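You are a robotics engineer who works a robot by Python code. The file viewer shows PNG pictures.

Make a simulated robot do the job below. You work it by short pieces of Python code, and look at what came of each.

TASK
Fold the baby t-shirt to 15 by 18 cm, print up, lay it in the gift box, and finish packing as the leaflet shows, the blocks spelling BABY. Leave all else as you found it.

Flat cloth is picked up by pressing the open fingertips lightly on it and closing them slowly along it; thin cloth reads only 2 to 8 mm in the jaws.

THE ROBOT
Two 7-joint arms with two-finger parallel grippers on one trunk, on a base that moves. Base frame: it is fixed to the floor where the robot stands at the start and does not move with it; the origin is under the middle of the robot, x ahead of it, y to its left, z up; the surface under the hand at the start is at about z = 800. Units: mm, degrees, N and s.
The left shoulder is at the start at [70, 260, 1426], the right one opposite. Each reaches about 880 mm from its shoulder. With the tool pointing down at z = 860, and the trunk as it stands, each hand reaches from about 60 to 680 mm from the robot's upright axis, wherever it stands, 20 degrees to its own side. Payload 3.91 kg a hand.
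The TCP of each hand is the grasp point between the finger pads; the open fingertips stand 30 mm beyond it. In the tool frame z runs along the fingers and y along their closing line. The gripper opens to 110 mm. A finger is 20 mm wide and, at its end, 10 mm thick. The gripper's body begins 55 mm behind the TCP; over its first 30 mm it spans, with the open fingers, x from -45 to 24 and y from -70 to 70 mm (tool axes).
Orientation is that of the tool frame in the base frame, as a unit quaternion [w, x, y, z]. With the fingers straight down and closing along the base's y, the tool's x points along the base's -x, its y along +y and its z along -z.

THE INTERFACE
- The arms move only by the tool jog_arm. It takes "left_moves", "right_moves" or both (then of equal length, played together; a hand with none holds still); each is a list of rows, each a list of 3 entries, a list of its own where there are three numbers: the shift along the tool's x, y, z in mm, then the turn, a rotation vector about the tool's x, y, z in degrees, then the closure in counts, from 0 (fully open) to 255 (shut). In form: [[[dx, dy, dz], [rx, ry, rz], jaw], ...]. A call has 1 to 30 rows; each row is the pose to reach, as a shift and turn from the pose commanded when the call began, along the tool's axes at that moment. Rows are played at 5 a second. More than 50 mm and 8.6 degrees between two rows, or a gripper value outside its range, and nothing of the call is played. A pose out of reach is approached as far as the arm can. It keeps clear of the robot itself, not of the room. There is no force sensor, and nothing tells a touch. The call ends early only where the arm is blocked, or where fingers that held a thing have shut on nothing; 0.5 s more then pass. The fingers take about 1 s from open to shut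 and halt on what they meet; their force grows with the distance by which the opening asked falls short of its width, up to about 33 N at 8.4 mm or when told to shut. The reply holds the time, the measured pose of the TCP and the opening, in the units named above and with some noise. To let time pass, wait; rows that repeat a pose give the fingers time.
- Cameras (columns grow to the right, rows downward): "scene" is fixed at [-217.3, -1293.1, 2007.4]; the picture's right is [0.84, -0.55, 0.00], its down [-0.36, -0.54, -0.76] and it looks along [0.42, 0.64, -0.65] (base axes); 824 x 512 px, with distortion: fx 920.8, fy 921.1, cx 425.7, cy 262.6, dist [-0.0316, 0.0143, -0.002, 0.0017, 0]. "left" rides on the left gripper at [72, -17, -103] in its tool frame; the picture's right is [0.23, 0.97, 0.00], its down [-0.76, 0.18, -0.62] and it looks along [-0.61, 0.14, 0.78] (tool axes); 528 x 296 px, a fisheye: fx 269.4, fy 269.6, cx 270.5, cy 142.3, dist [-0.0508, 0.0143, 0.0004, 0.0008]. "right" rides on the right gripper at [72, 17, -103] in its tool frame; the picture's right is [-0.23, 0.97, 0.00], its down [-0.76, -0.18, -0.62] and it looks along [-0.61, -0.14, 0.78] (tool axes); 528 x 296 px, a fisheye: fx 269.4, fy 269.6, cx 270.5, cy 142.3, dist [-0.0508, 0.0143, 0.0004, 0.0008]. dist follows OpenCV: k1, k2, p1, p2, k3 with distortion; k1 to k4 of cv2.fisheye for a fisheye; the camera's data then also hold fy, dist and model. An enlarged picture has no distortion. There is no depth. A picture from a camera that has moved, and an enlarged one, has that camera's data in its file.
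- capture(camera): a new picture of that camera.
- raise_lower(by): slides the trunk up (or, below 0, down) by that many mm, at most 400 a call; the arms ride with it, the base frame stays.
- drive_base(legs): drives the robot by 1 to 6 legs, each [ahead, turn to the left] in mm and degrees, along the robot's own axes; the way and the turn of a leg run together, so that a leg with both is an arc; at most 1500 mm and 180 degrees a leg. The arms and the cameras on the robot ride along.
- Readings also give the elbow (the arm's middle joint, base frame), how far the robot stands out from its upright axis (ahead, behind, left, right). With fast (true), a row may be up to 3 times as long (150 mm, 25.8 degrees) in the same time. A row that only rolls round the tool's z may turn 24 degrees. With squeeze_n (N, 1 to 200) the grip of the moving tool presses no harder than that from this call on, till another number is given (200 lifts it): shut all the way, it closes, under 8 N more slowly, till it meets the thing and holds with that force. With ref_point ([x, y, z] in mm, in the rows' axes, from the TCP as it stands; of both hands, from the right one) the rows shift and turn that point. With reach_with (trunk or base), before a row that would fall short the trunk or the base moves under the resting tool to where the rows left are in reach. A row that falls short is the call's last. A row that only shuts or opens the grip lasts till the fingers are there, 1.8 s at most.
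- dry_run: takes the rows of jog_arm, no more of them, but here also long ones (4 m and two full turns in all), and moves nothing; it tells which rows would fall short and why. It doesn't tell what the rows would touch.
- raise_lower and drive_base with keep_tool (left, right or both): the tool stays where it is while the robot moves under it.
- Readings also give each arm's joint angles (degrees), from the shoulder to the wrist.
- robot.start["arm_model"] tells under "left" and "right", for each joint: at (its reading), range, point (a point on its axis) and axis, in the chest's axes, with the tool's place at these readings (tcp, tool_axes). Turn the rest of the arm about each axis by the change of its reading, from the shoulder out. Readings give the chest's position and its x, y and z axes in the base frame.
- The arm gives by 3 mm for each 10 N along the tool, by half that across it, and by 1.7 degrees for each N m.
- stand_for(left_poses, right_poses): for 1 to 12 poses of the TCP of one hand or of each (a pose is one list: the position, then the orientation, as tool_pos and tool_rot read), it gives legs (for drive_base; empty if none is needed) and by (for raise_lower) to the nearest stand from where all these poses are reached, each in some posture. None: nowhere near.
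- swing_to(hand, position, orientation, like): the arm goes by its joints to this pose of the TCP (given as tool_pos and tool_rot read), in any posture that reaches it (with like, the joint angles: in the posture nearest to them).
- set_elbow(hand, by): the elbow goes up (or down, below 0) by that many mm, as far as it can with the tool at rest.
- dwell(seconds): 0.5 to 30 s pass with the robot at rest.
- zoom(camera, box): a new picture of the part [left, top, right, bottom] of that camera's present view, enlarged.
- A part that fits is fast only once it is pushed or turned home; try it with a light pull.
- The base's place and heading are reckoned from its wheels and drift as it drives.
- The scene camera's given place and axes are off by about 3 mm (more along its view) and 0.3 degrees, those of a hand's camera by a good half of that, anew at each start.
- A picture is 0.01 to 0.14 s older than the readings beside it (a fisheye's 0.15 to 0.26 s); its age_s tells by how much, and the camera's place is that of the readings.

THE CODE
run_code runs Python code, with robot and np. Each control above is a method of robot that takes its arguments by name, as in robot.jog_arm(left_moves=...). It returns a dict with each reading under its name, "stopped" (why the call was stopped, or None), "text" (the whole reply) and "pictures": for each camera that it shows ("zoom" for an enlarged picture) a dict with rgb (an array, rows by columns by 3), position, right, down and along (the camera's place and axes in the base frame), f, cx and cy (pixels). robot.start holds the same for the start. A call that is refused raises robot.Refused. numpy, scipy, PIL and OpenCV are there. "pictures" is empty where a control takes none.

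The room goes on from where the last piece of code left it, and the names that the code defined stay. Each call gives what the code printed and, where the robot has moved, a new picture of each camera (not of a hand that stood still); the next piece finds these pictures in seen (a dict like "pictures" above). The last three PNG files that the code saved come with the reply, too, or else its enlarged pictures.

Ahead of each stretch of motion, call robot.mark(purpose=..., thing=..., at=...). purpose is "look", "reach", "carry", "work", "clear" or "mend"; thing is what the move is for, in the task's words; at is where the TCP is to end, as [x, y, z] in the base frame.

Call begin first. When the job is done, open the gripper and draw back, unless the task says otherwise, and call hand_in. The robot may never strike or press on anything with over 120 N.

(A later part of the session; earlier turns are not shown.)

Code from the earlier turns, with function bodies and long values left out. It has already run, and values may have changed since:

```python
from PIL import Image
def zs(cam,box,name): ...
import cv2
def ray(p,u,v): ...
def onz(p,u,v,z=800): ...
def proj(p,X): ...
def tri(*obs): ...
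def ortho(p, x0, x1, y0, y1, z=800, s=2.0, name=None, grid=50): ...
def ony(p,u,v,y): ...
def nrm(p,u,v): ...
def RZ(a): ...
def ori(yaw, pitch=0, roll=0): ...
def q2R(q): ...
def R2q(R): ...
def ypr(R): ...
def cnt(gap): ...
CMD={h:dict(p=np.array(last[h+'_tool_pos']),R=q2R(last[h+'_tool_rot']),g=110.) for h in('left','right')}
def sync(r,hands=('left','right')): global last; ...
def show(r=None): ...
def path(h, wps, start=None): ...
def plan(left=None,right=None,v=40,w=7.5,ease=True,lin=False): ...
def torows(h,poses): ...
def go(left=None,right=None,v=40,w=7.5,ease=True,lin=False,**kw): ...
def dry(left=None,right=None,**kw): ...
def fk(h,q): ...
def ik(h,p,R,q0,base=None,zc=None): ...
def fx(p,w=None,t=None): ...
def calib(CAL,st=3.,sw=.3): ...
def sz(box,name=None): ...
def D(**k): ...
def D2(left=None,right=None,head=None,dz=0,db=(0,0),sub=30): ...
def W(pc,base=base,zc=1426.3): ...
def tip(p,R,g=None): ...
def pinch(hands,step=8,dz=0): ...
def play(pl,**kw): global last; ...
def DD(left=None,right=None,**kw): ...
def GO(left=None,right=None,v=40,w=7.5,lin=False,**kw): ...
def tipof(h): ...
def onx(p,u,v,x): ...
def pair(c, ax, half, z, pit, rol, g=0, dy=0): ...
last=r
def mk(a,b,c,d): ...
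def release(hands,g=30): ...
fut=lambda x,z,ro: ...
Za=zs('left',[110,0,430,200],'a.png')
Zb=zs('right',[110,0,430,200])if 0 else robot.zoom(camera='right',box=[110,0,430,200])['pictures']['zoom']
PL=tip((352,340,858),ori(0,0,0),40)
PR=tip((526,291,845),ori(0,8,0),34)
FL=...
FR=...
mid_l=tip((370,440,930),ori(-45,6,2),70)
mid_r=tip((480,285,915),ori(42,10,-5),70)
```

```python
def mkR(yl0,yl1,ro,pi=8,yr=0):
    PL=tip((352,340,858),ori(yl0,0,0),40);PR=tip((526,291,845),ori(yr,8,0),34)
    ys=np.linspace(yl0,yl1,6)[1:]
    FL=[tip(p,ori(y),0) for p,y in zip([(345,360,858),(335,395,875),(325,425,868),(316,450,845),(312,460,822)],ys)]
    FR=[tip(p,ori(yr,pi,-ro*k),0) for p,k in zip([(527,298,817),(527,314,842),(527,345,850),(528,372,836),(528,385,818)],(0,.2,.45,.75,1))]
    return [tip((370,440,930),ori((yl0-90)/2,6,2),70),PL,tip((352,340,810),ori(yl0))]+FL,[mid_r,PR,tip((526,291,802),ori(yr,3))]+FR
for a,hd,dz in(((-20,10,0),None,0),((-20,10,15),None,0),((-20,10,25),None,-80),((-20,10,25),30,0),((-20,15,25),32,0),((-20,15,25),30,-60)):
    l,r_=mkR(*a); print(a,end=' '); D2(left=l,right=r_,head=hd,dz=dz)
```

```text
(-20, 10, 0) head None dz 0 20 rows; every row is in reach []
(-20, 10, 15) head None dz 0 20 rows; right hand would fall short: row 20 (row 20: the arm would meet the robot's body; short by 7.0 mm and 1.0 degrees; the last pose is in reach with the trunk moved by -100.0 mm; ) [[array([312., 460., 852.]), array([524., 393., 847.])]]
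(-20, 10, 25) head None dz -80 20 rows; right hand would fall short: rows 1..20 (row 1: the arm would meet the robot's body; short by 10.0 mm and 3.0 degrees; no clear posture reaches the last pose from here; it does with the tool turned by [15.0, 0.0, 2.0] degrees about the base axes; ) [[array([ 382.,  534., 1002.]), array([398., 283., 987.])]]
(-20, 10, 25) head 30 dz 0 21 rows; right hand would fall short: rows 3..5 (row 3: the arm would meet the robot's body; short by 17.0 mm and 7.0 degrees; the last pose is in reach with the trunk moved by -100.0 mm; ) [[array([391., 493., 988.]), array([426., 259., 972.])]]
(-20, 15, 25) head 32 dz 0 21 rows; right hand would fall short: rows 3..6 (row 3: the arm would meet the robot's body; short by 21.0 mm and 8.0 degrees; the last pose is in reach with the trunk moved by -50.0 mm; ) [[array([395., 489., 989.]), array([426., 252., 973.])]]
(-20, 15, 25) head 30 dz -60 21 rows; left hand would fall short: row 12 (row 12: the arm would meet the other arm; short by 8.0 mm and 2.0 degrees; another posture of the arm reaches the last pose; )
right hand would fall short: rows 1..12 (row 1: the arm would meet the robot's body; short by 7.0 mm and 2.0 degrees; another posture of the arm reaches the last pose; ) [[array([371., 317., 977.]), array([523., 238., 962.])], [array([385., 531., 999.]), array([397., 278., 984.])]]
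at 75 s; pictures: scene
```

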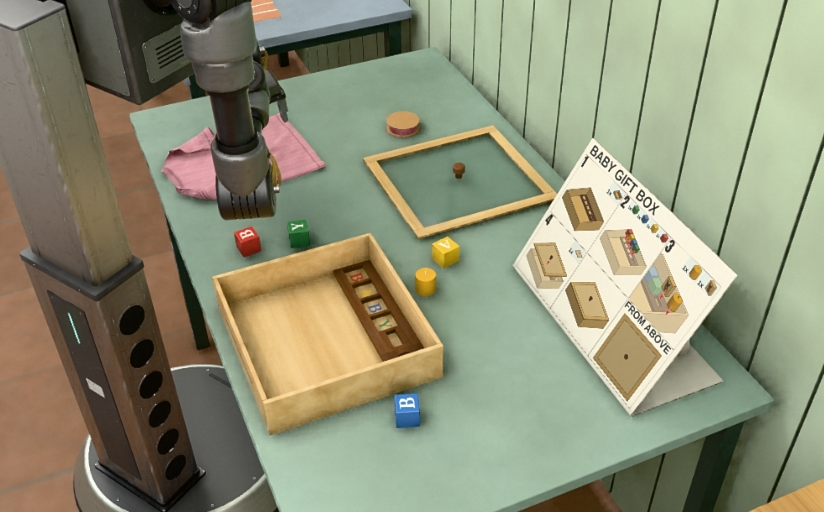

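```python
l,r_=mkR(-15,12,12,16); print(DD(left=l,right=r_))
robot.mark(purpose='reach',thing='baby t-shirt right sleeve and hem corner',at=[352,340,888])
GO(left=l[:2],right=r_[:2],v=36); show()
Za=zs('left',[170,0,370,170],'a.png')
Zb=zs('right',[170,0,370,170],'b.png')
ortho(Zb,470,590,240,380,z=805,s=4,name='c.png',grid=20);
```

```text
True
left [352.4 339.2 887.6] ypr [-14.9  -0.2   0.3] gap 39.6 q [58.9, 0.5, -109.9, 92.7, -71.8, -32.0, 144.3] elb [324.0, 562.0, 1223.0]
right [522.2 290.7 874.1] ypr [-0.2  8.   0. ] gap 33.8 q [12.1, 0.2, -35.7, 85.5, 15.4, -91.2, 43.6] elb [317.0, 39.0, 1062.0]
t 78.0 base [59.4, 192.6, 23.5] chest [61.0, 192.8, 1427.2] stopped None
at 78 s; pictures: scene, right, left, a.png, b.png, c.png
```

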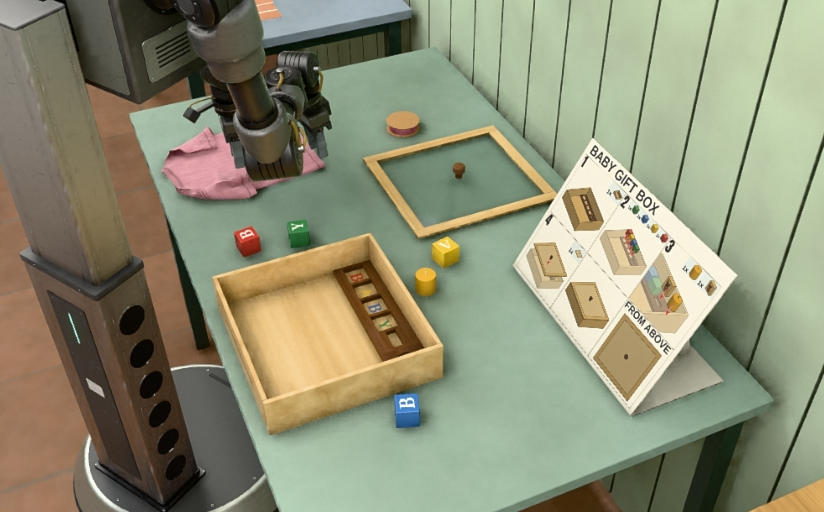

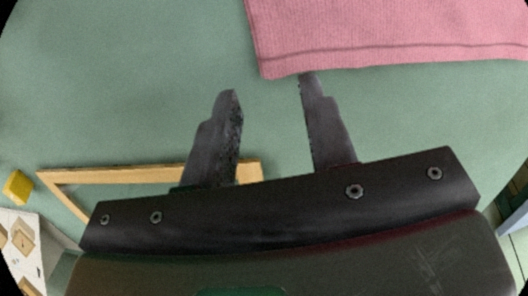

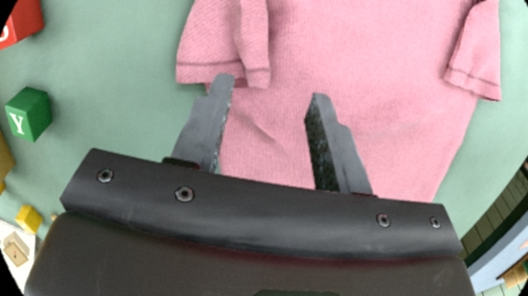

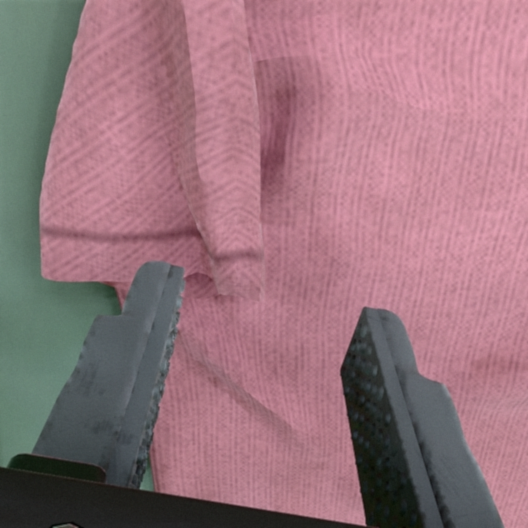

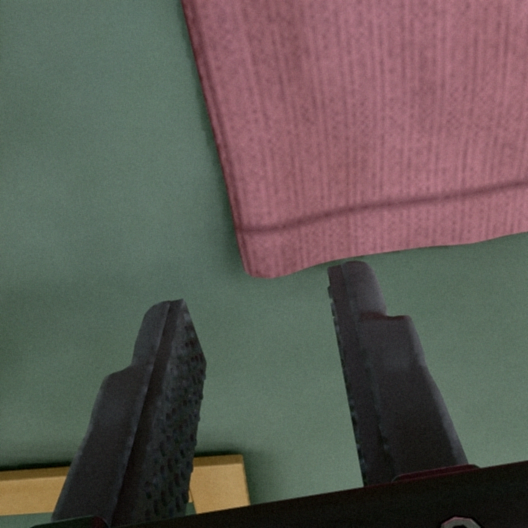

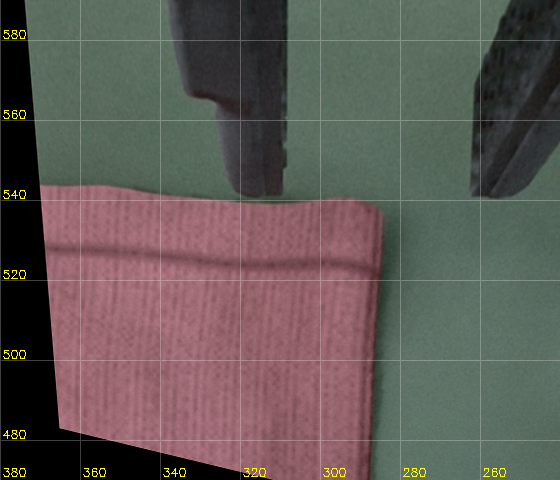

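```python
print(onz(Za,217,294,822),onz(Za,261,290,822),onz(Za,258,100,822),onz(Za,42,278,814))
def pinch2(sh,step=6,dz=None):
    # close while the tool shifts by sh[h] (base axes), so the cloth is dragged little
    pl={}; g0=max(CMD[h]['g'] for h in sh); n=max(1,int(np.ceil((g0-13)/step)))
    for h,s in sh.items():
        c=CMD[h]; gs=list(np.linspace(c['g'],13,n+1)[1:])+[0,0]
        pl[h]=[(c['p']+np.array(s,float)*min(1,(c['g']-g)/(c['g']-3)),c['R'],g) for g in gs]
    return play(pl)
robot.mark(purpose='reach',thing='baby t-shirt right sleeve and hem corner',at=[352,337,840])
GO(left=[tip((351,336,810),ori(-8),36)],right=[tip((524,287,802.3),ori(0,2,2),32)],v=14); show()
pinch2({'left':(0,-2,0),'right':(0,5,0)}); show()
Za=zs('left',[170,0,370,170],'a.png')
Zb=zs('right',[170,0,370,170],'b.png')
```

```text
[361.2 324.6 822. ] [360.3 338.3 822. ] [307.7 339.4 822. ] [357.7 268.5 814. ]
left [351.6 335.3 839.4] ypr [-8.  -0.1  0.2] gap 36.6 q [53.4, 0.1, -110.8, 83.3, -65.1, -34.0, 141.0] elb [306.0, 552.0, 1193.0]
right [523.4 285.5 832.2] ypr [-0.2  2.1  2.2] gap 33.8 q [10.2, -5.3, -23.0, 76.7, 10.8, -85.1, 36.4] elb [297.0, 63.0, 1063.0]
t 79.4 base [59.4, 192.6, 23.5] chest [61.0, 192.4, 1427.3] stopped None
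left [351.8 333.7 840.2] ypr [-8.  -0.1  0.2] gap 2.1 q [53.4, -0.1, -110.6, 83.3, -65.3, -34.0, 141.2] elb [306.0, 550.0, 1193.0]
right [523.6 290.5 832.5] ypr [-0.2  2.1  2.3] gap 2.3 q [10.7, -5.8, -23.2, 76.0, 10.9, -84.8, 36.5] elb [298.0, 67.0, 1064.0]
t 86.5 base [59.4, 192.6, 23.5] chest [60.8, 192.4, 1427.2] stopped None
at 87 s; pictures: scene, right, left, a.png, b.png
```

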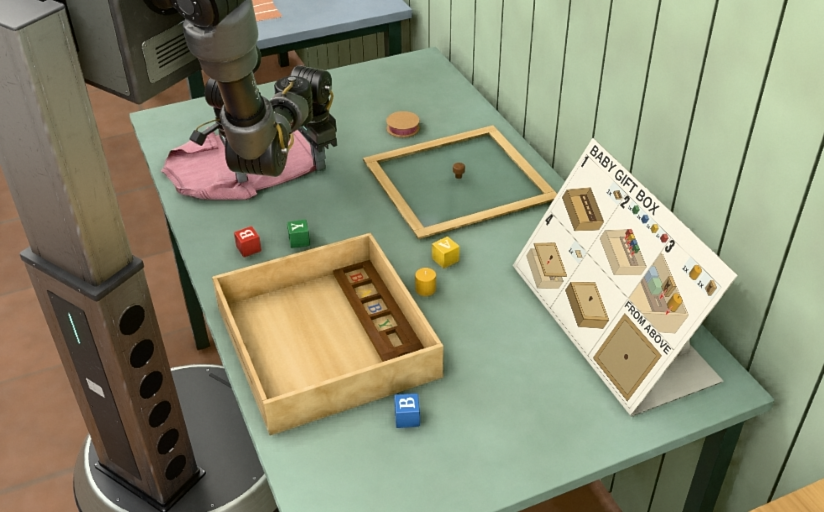

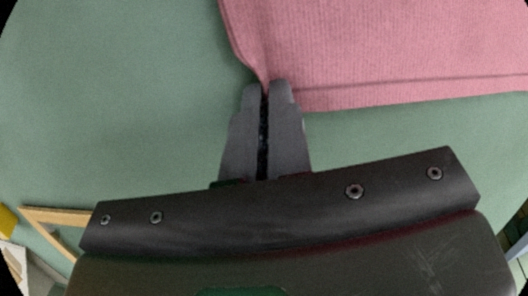

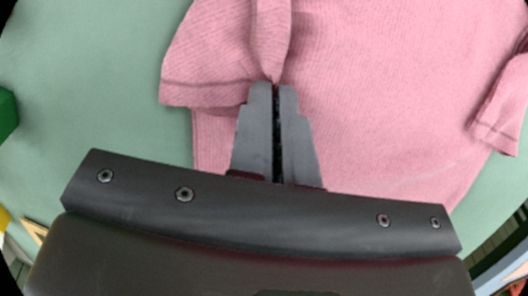

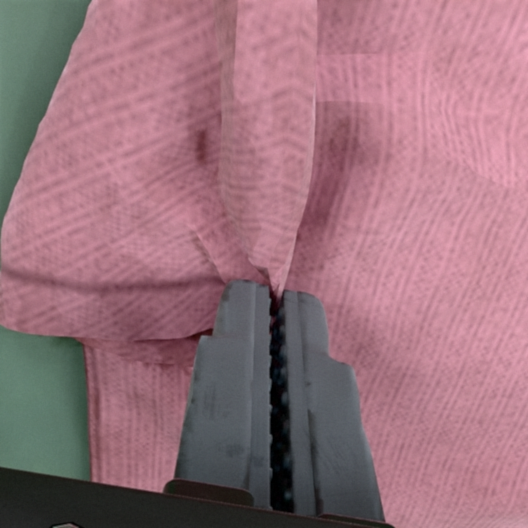

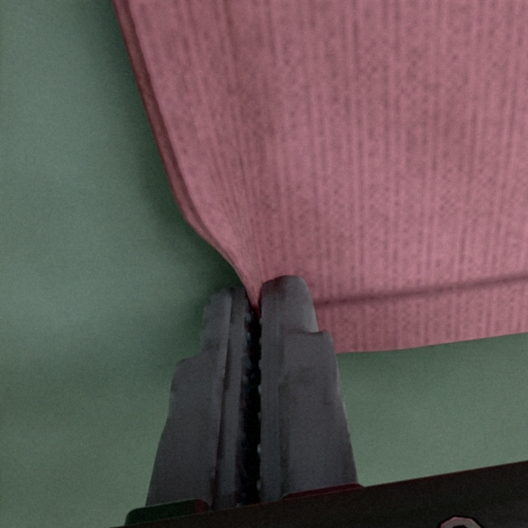

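```python
robot.mark(purpose='work',thing='baby t-shirt (fold right side in)',at=[314,452,852])
FL=[tip(p,ori(y),0) for p,y in zip([(346,352,850),(336,388,870),(326,420,866),(318,443,845),(314,452,824)],(-6,-2,2,6,8))]
FR=[tip(p,ori(0,pi,ro),0) for p,pi,ro in zip([(524,298,816),(524,315,837),(524,342,844),(524,364,833),(524,374,818)],(4,8,12,14,16),(2,-1,-5,-9,-12))]
GO(left=FL,right=FR,v=14,w=4); show()
Za=zs('left',[90,0,450,100],'a.png')
Zb=zs('right',[90,0,450,100],'b.png')
Zs=sz([150,110,340,215],'c.png')
```

```text
left [314.9 451.5 854.5] ypr [ 8.1  0.2 -0.1] gap 2.1 q [54.6, 19.7, -107.8, 98.3, -63.5, -37.2, 149.6] elb [250.0, 667.0, 1207.0]
right [516.6 380.1 846.8] ypr [ -0.2  15.9 -11.6] gap 2.3 q [27.6, -9.5, -55.6, 55.2, 9.2, -86.9, 69.2] elb [365.0, 137.0, 1108.0]
t 90.3 base [59.4, 192.6, 23.5] chest [60.9, 192.6, 1426.7] stopped None
at 90 s; pictures: scene, right, left, a.png, b.png, c.png
```

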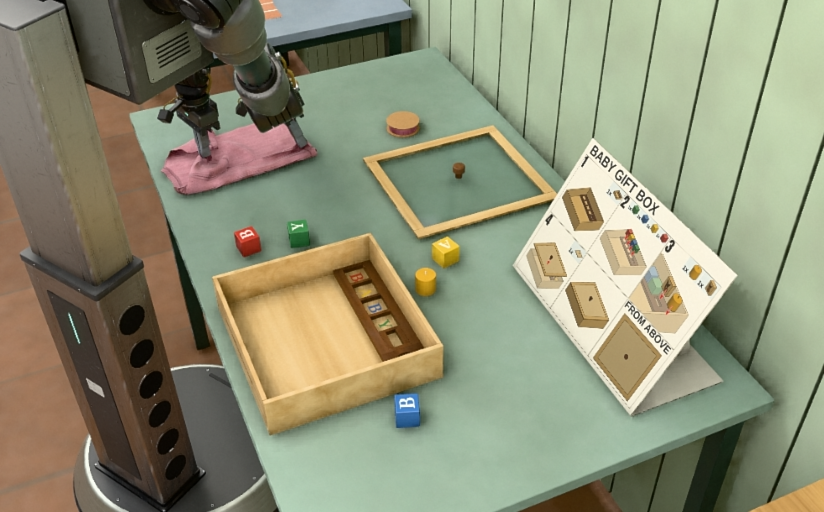

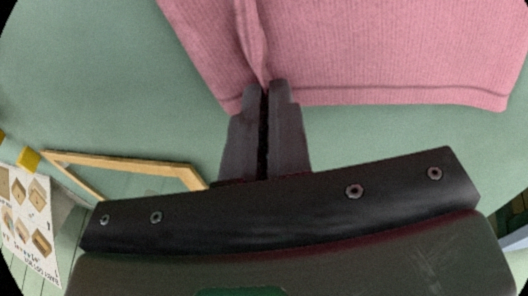

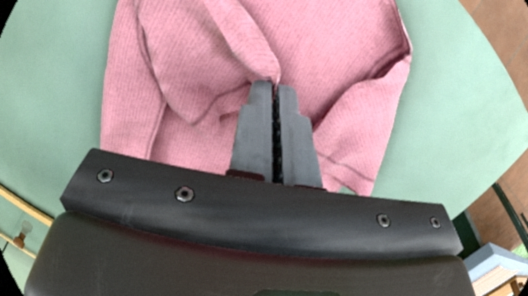

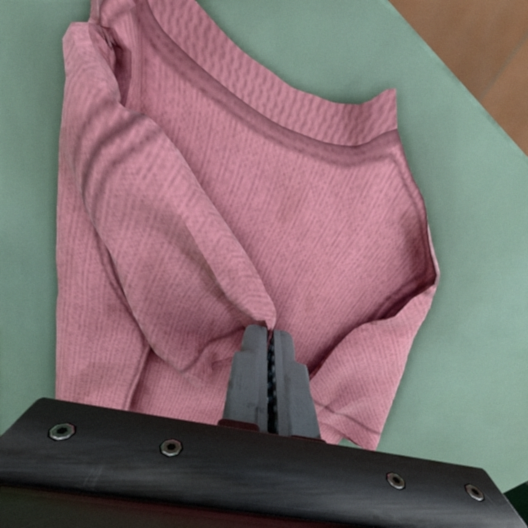

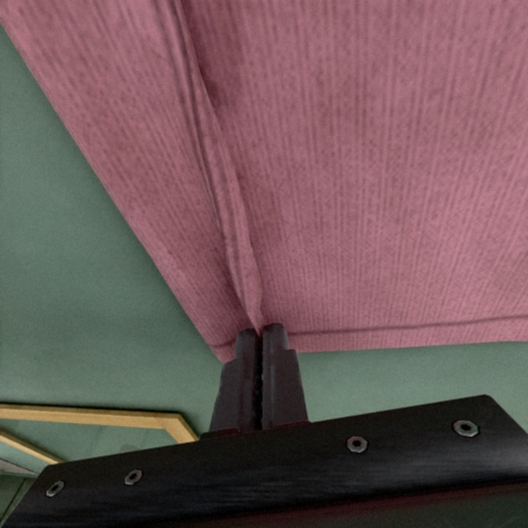

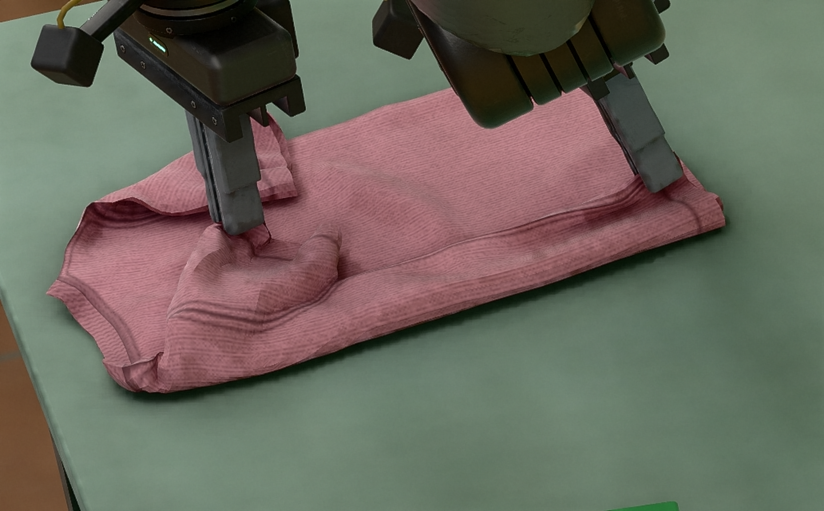

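```python
ortho(Zs,190,590,290,600,z=808,s=2.3,name='a.png',grid=25);ortho(Za,190,450,290,600,z=812,s=2.3,name='b.png',grid=25);ortho(Zb,400,590,290,600,z=810,s=2.3,name='c.png',grid=25);
```

```text
at 90 s; pictures: a.png, b.png, c.png
```

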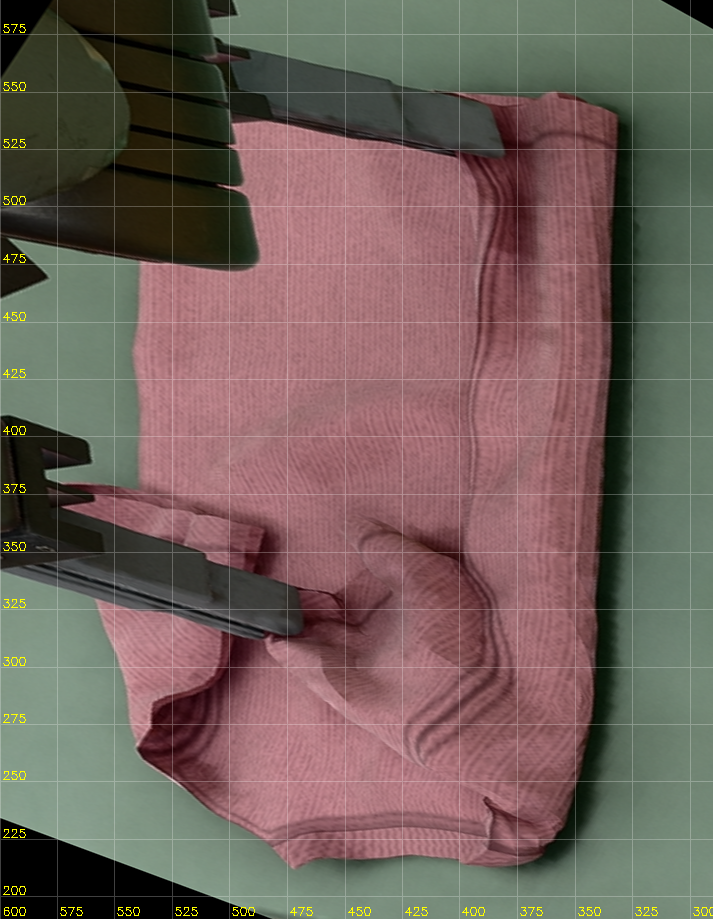

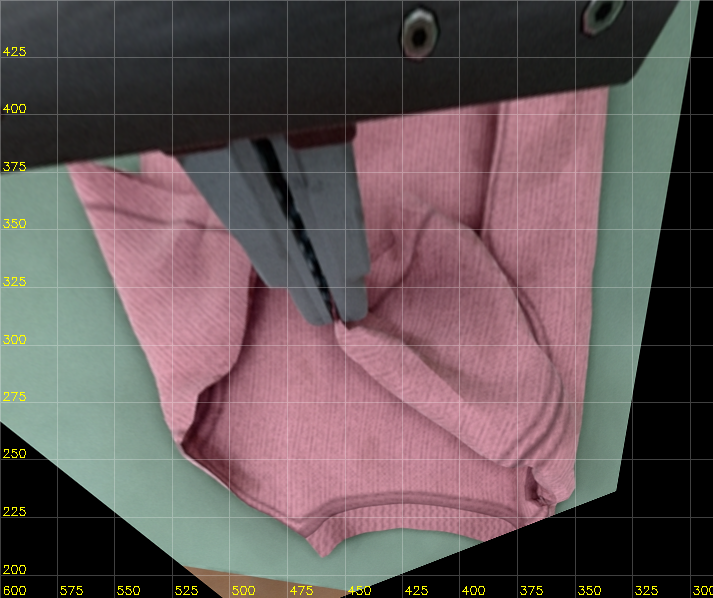

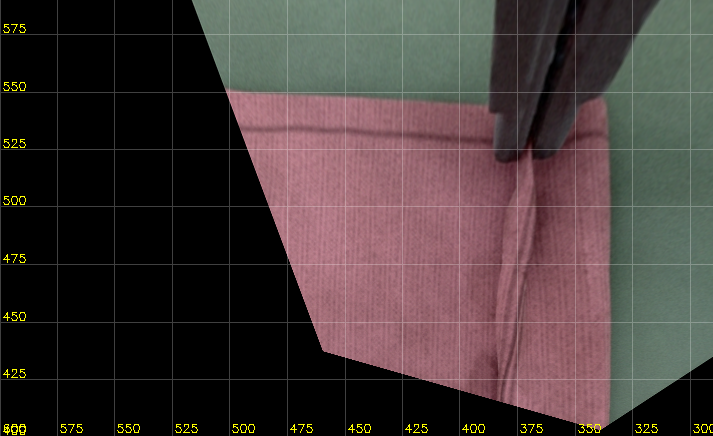

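```python
robot.mark(purpose='work',thing='baby t-shirt (fold right side in)',at=[314,454,848])
GO(left=[tip((314,454,818),ori(8),0)],right=[tip((524,378,813),ori(0,16,-12),0)],v=10)
robot.mark(purpose='clear',thing='baby t-shirt',at=[320,460,905])
release(['left','right'],20)
GO(left=[tip((314,455,845),ori(6),28),tip((335,455,878),ori(-5),34)],right=[tip((524,379,840),ori(0,16,-10),28),tip((524,385,870),ori(0,14,-2),32)],v=25); show()
Zs=sz([150,110,340,215],'c.png')
def mkL(yl0=-10,yl1=-50,ro=25):
    PL=tip((347,494,850),ori(yl0),34);PR=tip((538,542,845),ori(0,16,0),32)
    FL=[tip(p,ori(y),0) for p,y in zip([(343,478,850),(333,444,872),(323,414,870),(315,393,852),(311,384,834)],np.linspace(yl0,yl1,6)[1:])]
    FR=[tip(p,ori(0,10,ro*k),0) for p,k in zip([(538,526,816),(537,503,837),(536,473,844),(535,448,833),(534,436,816)],(.1,.3,.55,.8,1))]
    return [PL,tip((347,494,809),ori(yl0))]+FL,[PR,tip((538,542,802.5),ori(0,8,0))]+FR
l,r_=mkL()
for hd,dz in((38,0),(42,0),(46,0),(40,-60)): D2(left=l,right=r_,head=hd,dz=dz)
```

```text
left [335.6 454.7 908.6] ypr [-4.8  0.2  0.1] gap 35.2 q [62.1, 18.8, -107.6, 104.7, -70.2, -32.4, 146.0] elb [278.0, 673.0, 1247.0]
right [517.2 385.7 898.9] ypr [-0.2 14.3 -2.1] gap 32.4 q [23.6, -5.2, -48.3, 74.0, 2.4, -91.2, 68.8] elb [361.0, 102.0, 1092.0]
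t 93.2 base [59.4, 192.6, 23.5] chest [61.0, 192.6, 1427.2] stopped None
head 38 dz 0 11 rows; every row is in reach []
head 42 dz 0 12 rows; every row is in reach []
head 46 dz 0 13 rows; every row is in reach []
head 40 dz -60 12 rows; every row is in reach []
at 93 s; pictures: scene, right, left, c.png
```

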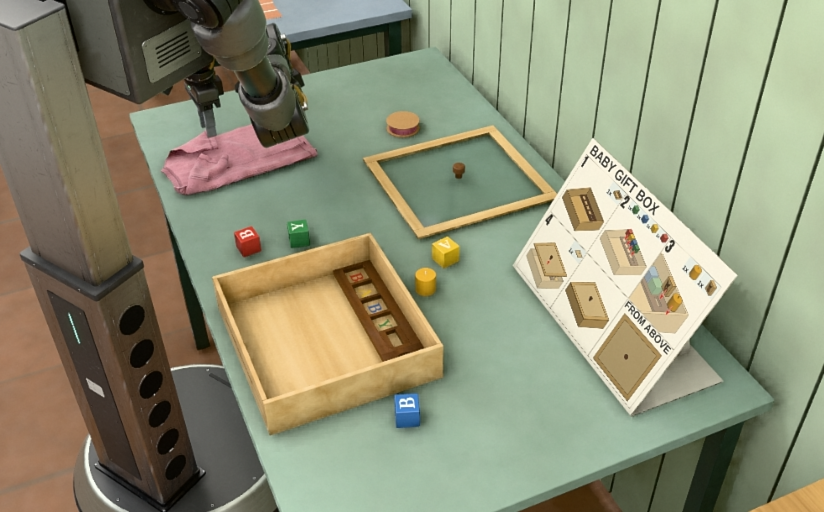

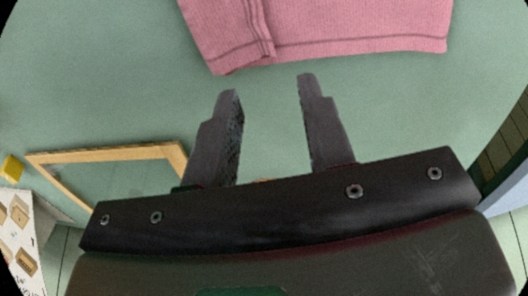

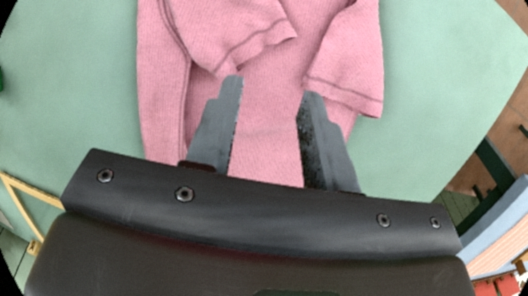

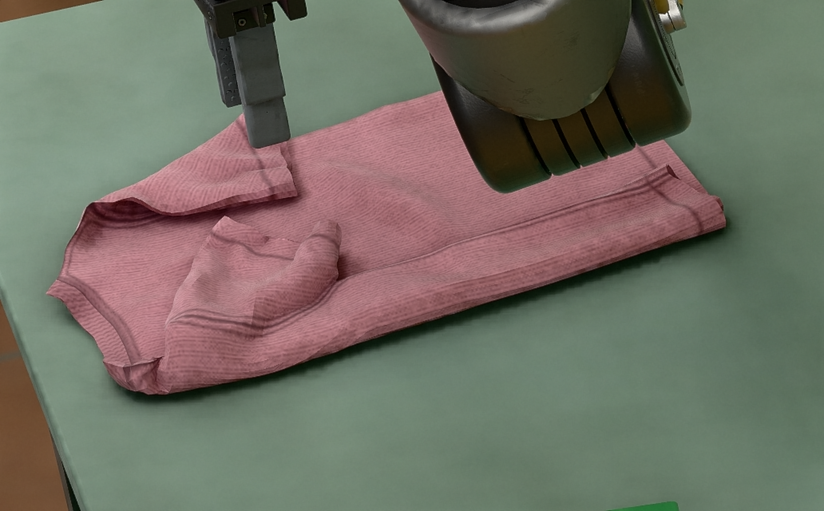

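```python
robot.mark(purpose='reach',thing='baby t-shirt left sleeve and hem corner',at=[347,494,880])
r=robot.drive_base(legs=[[0,15.5]]); sync(r)
print(DD(left=l,right=r_))
GO(left=l[:1],right=r_[:1],v=30); show()
Za=zs('left',[170,0,370,170],'a.png')
Zb=robot.zoom(camera='right',box=[170,0,370,170])['pictures']['zoom']
ortho(Za,280,400,440,570,z=812,s=4,name='b.png',grid=20);
ortho(Zb,470,590,460,600,z=805,s=4,name='c.png',grid=20);
```

```text
True
left [346.4 494.3 880.3] ypr [-10.1   0.2  -0.2] gap 35.2 q [62.6, 6.2, -108.7, 82.6, -64.6, -24.2, 116.5] elb [204.0, 656.0, 1244.0]
right [528.9 541.8 874.1] ypr [ 0.2 16.2 -0.3] gap 32.4 q [34.9, -12.4, -41.5, 44.7, 7.0, -76.3, 73.2] elb [393.0, 256.0, 1141.0]
t 96.2 base [60.1, 192.8, 38.7] chest [60.4, 192.7, 1427.2] stopped None
at 96 s; pictures: scene, right, left, a.png, b.png, c.png
```

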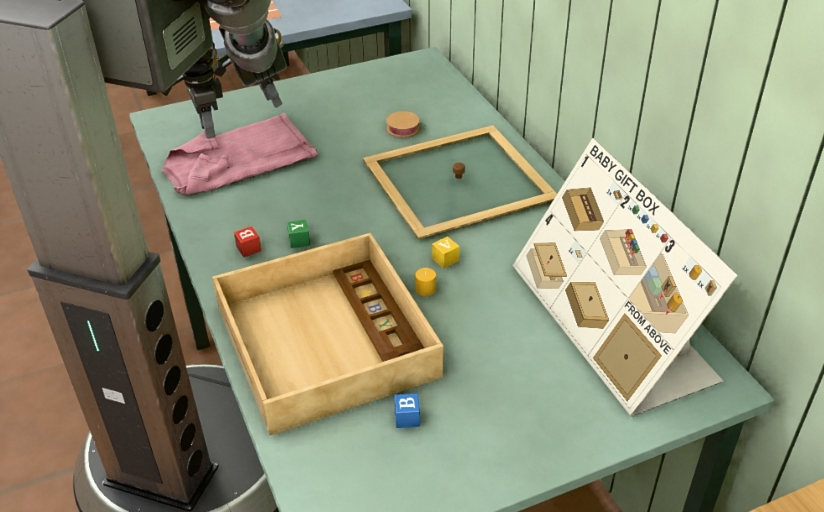

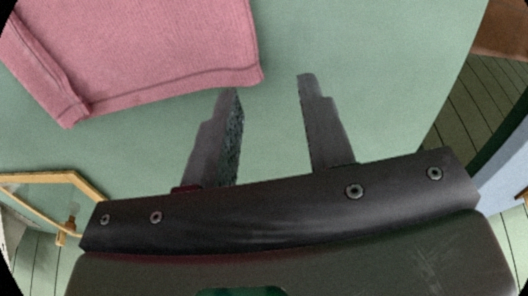

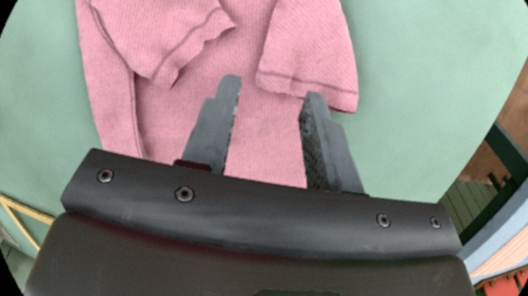

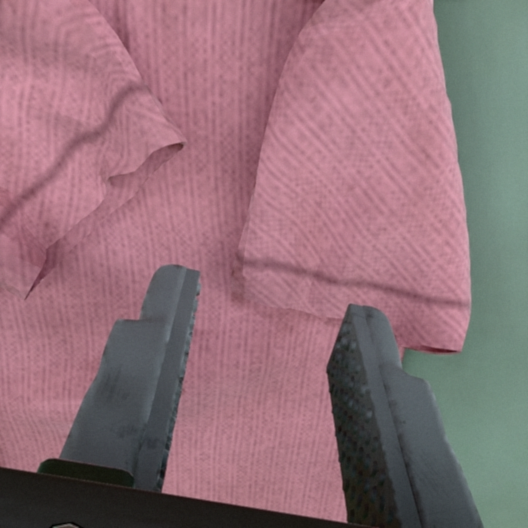

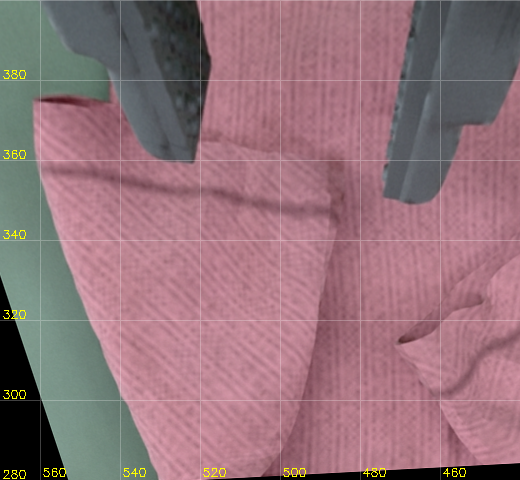

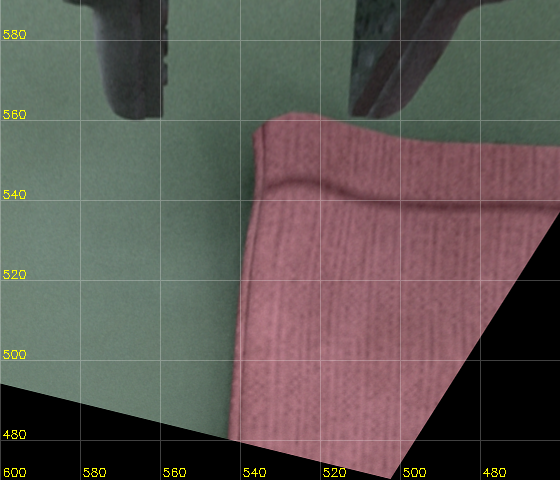

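```python
Zs=sz([190,85,330,175])
def fing(h,r=None):
    r=r or last; p=np.array(r[h+'_tool_pos']);R=q2R(r[h+'_tool_rot']);g=r[h+'_finger_gap']
    return [p+R@[sx*10,sy*(g/2+o),30] for sy in(-1,1) for o in(0,10) for sx in(-1,1)]
im=Zs['rgb'].copy()
for h in('left','right'):
    for u,v in proj(Zs,fing(h)): cv2.circle(im,(int(round(u)),int(round(v))),1,(255,255,0),-1)
Image.fromarray(im).save('a.png')
Zb3=zs('right',[20,0,330,140],'b.png')
ortho(Zb3,400,600,300,600,z=808,s=3,name='c.png',grid=25);
```

```text
at 96 s; pictures: a.png, b.png, c.png
```

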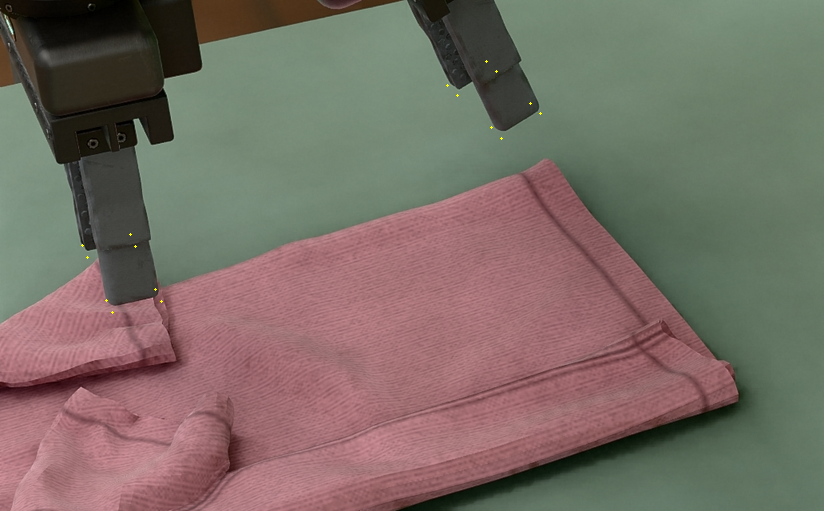

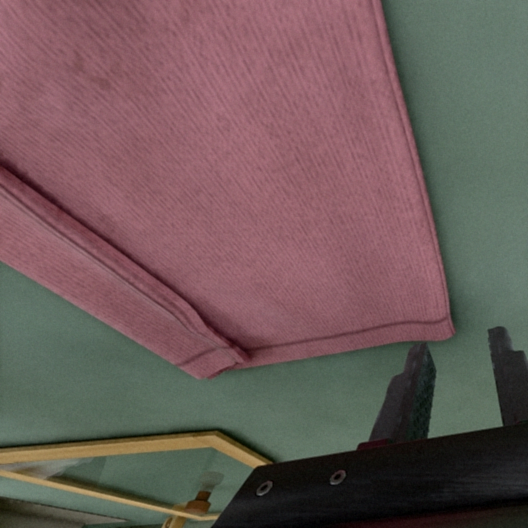

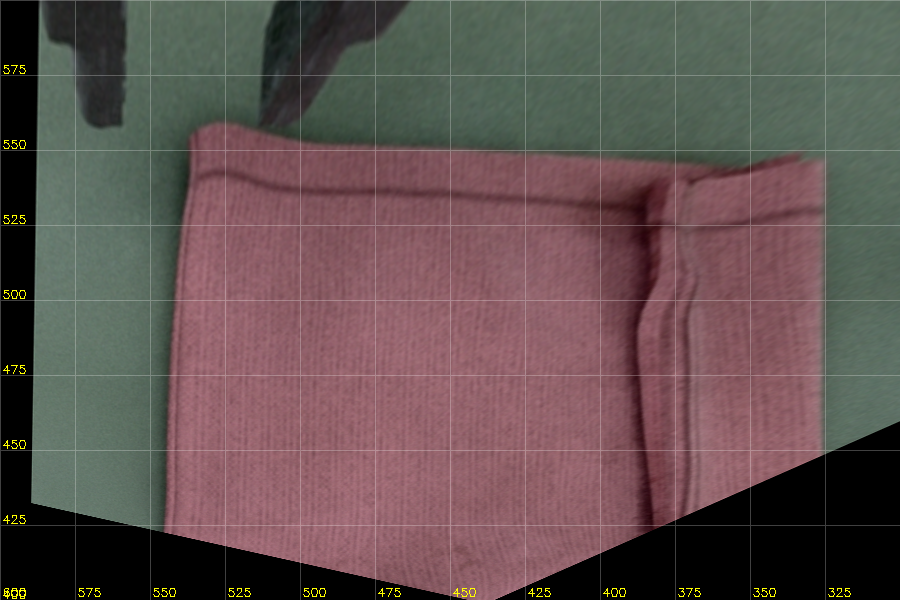

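```python
robot.mark(purpose='reach',thing='baby t-shirt left sleeve and hem corner',at=[346,492,838])
GO(left=[tip((346,492,808.5),ori(-8),33)],right=[tip((538,536,802.5),ori(0,5,-2),32)],v=14); show()
pinch2({'left':(0,2,0),'right':(0,-5,0)}); show()
Za=zs('left',[170,0,370,170],'a.png')
Zb=zs('right',[170,0,370,170],'b.png')
```

```text
5 rows; right hand would fall short: row 5 (row 5: the arm is stretched; short by 5.0 mm and 1.0 degrees; the last pose is in reach with the trunk moved by -100.0 mm; ) [[array([346., 492., 838.]), array([535., 537., 832.])]]
Traceback (most recent call last):
  File "code58", line 3, in <module>
    GO(left=[tip((346,492,808.5),ori(-8),33)],right=[tip((538,536,802.5),ori(0,5,-2),32)],v=14); show()
    ~~^^^^^^^^^^^^^^^^^^^^^^^^^^^^^^^^^^^^^^^^^^^^^^^^^^^^^^^^^^^^^^^^^^^^^^^^^^^^^^^^^^^^^^^^^
  File "code29", line 23, in GO
    if not DD(left,right,v=v,w=w,lin=lin): raise RuntimeError('dry run fails')
                                           ^^^^^^^^^^^^^^^^^^^^^^^^^^^^^^^^^^^
RuntimeError: dry run fails
at 96 s; pictures: scene
```

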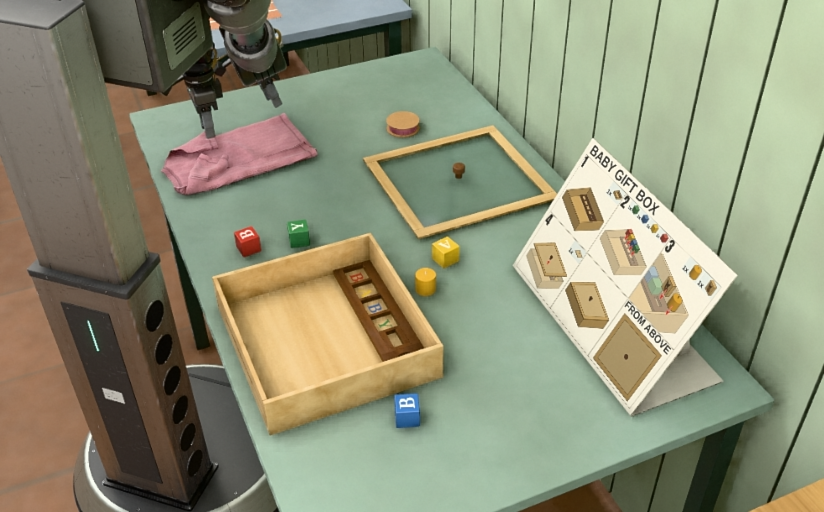

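```python
robot.mark(purpose='reach',thing='baby t-shirt left sleeve and hem corner',at=[346,492,838])
GO(left=[tip((346,492,808.5),ori(-8),33)],right=[tip((538,536,803.2),ori(0,10,0),32)],v=14); show()
pinch2({'left':(0,2,0),'right':(0,-5,0)}); show()
Za=zs('left',[170,0,370,170],'a.png')
Zb=zs('right',[170,0,370,170],'b.png')
```

```text
left [345.3 491.5 838.8] ypr [-8.3  0.1 -0.2] gap 32.2 q [59.1, 4.4, -111.5, 75.1, -58.9, -23.7, 112.9] elb [202.0, 639.0, 1221.0]
right [532.5 536.5 833.5] ypr [ 0.  10.1 -0.3] gap 32.4 q [39.6, -15.1, -33.8, 27.1, -2.6, -65.3, 76.6] elb [401.0, 280.0, 1164.0]
t 97.5 base [60.1, 192.8, 38.7] chest [60.7, 192.5, 1426.2] stopped None
left [345.6 493.7 838.8] ypr [-8.3  0.1 -0.2] gap 3.2 q [59.1, 4.6, -111.4, 75.0, -58.8, -23.7, 112.7] elb [201.0, 641.0, 1222.0]
right [532.2 531.1 833.6] ypr [ 0.  10.2  0. ] gap 2.3 q [37.3, -13.6, -34.2, 32.2, -2.5, -67.5, 76.6] elb [400.0, 267.0, 1153.0]
t 99.7 base [60.1, 192.8, 38.7] chest [60.9, 192.6, 1426.2] stopped None
at 100 s; pictures: scene, right, left, a.png, b.png
```

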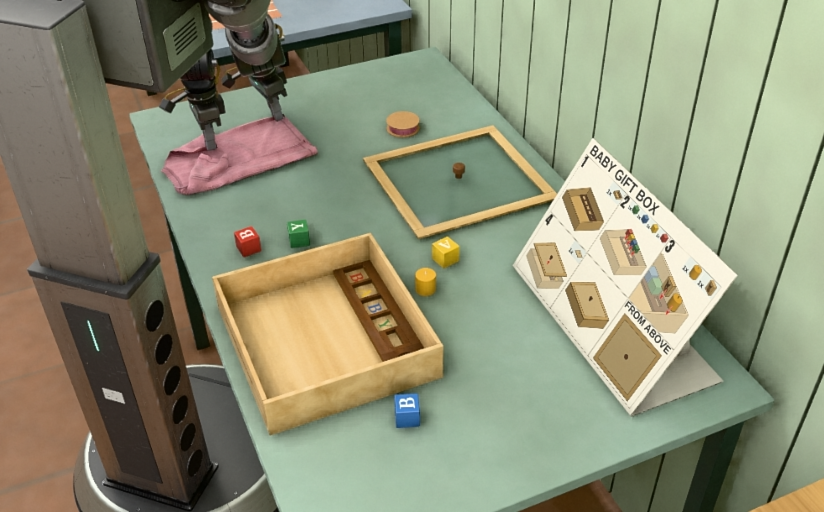

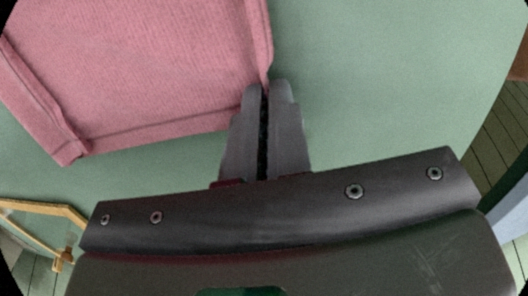

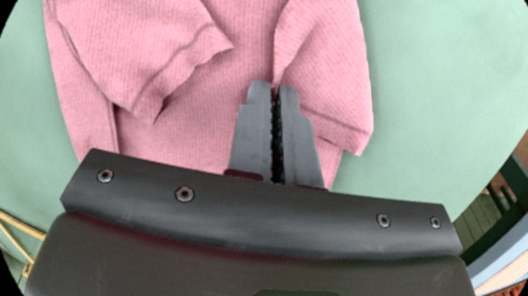

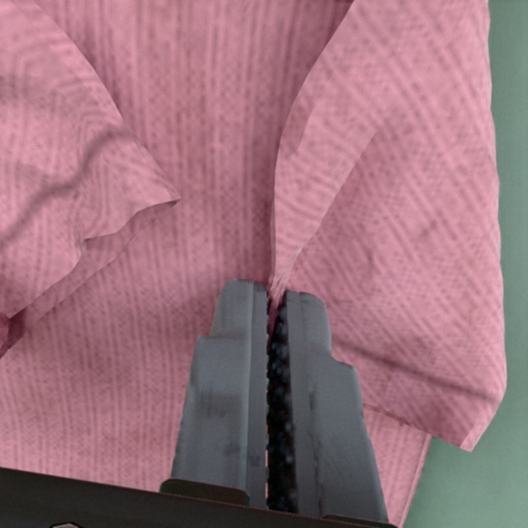

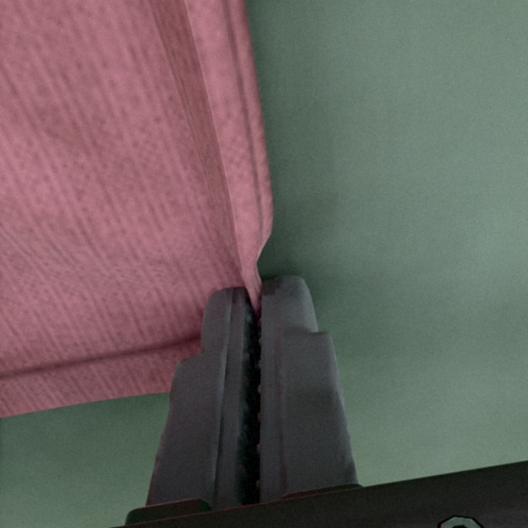

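```python
robot.mark(purpose='work',thing='baby t-shirt (fold left side in)',at=[314,390,866])
FL=[tip(p,ori(y),0) for p,y in zip([(343,479,850),(334,447,872),(325,418,871),(318,398,854),(315,390,838)],(-12,-20,-28,-36,-40))]
FR=[tip(p,ori(0,10,ro),0) for p,ro in zip([(538,522,816),(537,502,836),(536,475,843),(535,451,832),(534,440,817)],(2,7,13,19,22))]
GO(left=FL,right=FR,v=14,w=4); show()
Za=robot.zoom(camera='left',box=[90,0,450,100])['pictures']['zoom']
Zb=robot.zoom(camera='right',box=[90,0,450,100])['pictures']['zoom']
Zs=sz([150,110,340,215],'c.png')
ortho(Za,190,450,290,560,z=812,s=2.6,name='a.png',grid=25);ortho(Zb,400,590,290,560,z=810,s=2.6,name='b.png',grid=25);
```

```text
left [315.  390.1 868.1] ypr [-39.9  -0.    0.1] gap 2.3 q [59.7, -4.5, -116.1, 87.1, -65.0, -29.1, 103.4] elb [235.0, 593.0, 1227.0]
right [528.7 428.7 844.6] ypr [-0.3 10.  22. ] gap 2.3 q [8.6, -0.1, -16.8, 80.2, -15.2, -63.9, 69.4] elb [339.0, 95.0, 1058.0]
t 102.7 base [60.1, 192.8, 38.7] chest [61.2, 192.7, 1428.0] stopped None
at 103 s; pictures: scene, right, left, c.png, a.png, b.png
```

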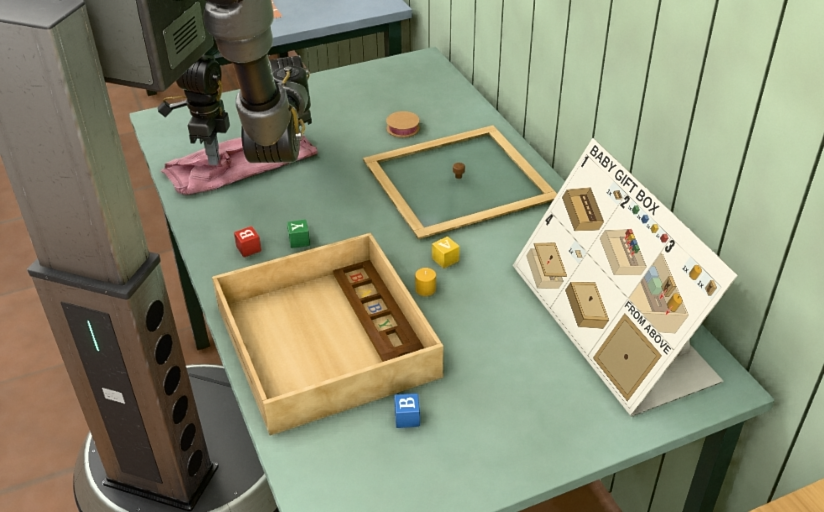

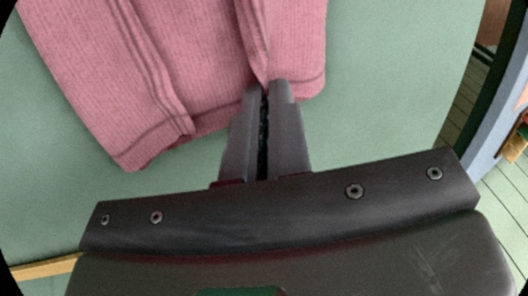

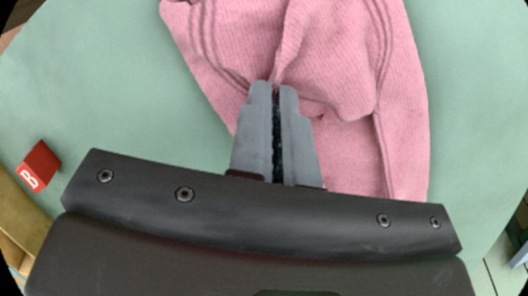

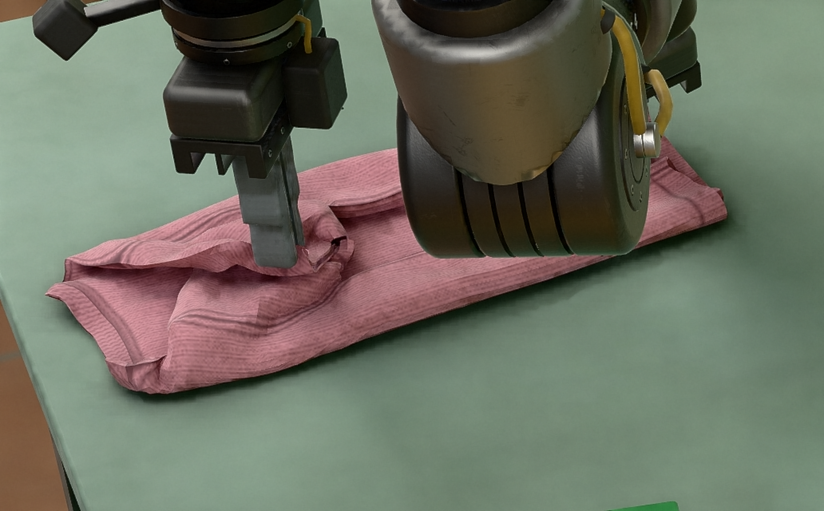

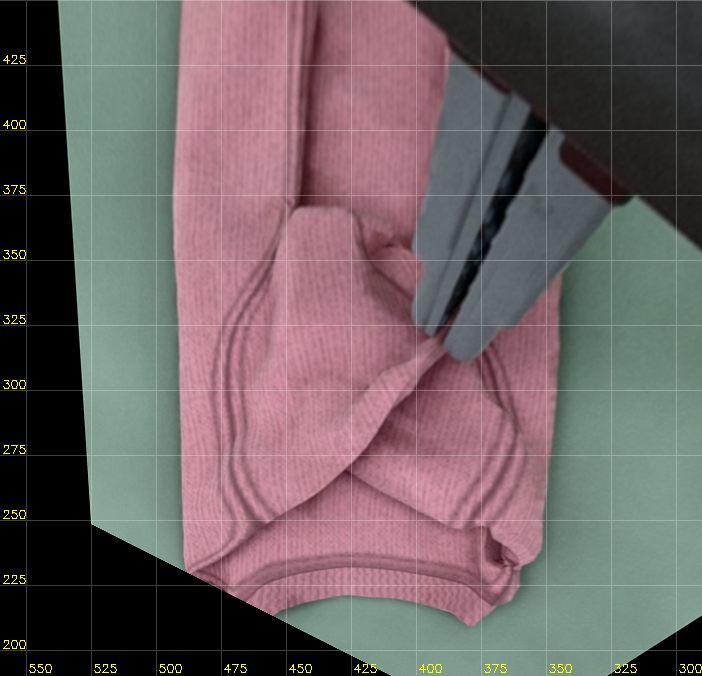

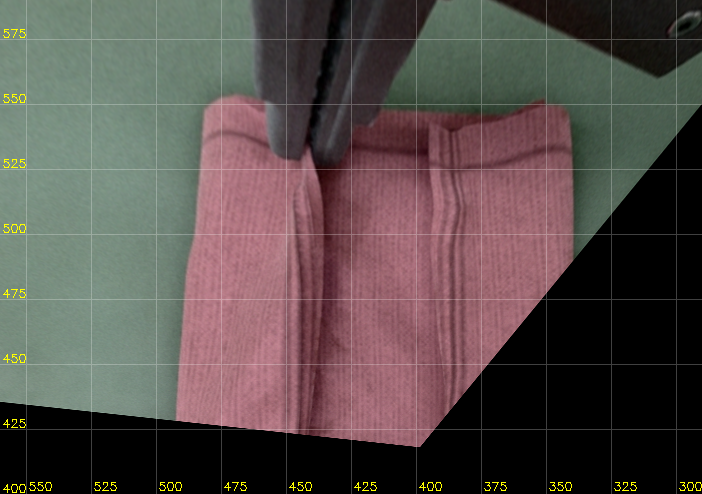

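```python
robot.mark(purpose='work',thing='baby t-shirt (fold left side in)',at=[314,390,860])
GO(left=[tip((315,391,831),ori(-40),0)],right=[tip((535,448,813),ori(0,10,22),0)],v=8)
robot.mark(purpose='clear',thing='baby t-shirt',at=[310,470,960])
release(['left','right'],20)
GO(left=[tip((315,392,860),ori(-42),28),tip((300,470,930),ori(-70,8),60)],right=[tip((533,445,842),ori(2,10,18),28),tip((420,350,915),ori(60,14,0),60)],v=32); show()
Za=robot.zoom(camera='left',box=[110,0,430,160])['pictures']['zoom']
Zb=robot.zoom(camera='right',box=[110,0,430,160])['pictures']['zoom']
Zs=sz([150,110,340,215],'c.png')
ortho(Za,190,590,290,560,z=812,s=2.4,name='a.png',grid=25);ortho(Zb,190,590,290,560,z=812,s=2.4,name='b.png',grid=25);
```

```text
left [297.9 473.8 960. ] ypr [-70.3   8.1   0.1] gap 58.7 q [73.1, 13.4, -113.4, 109.1, -60.7, -22.2, 72.2] elb [191.0, 708.0, 1306.0]
right [415.6 343.9 944.4] ypr [60.1 13.9 -0.3] gap 58.2 q [-6.8, -8.0, -9.3, 115.5, -43.6, -98.7, 28.7] elb [231.0, 70.0, 1052.0]
t 106.6 base [60.1, 192.8, 38.7] chest [61.2, 192.7, 1427.1] stopped None
at 107 s; pictures: scene, right, left, c.png, a.png, b.png
```

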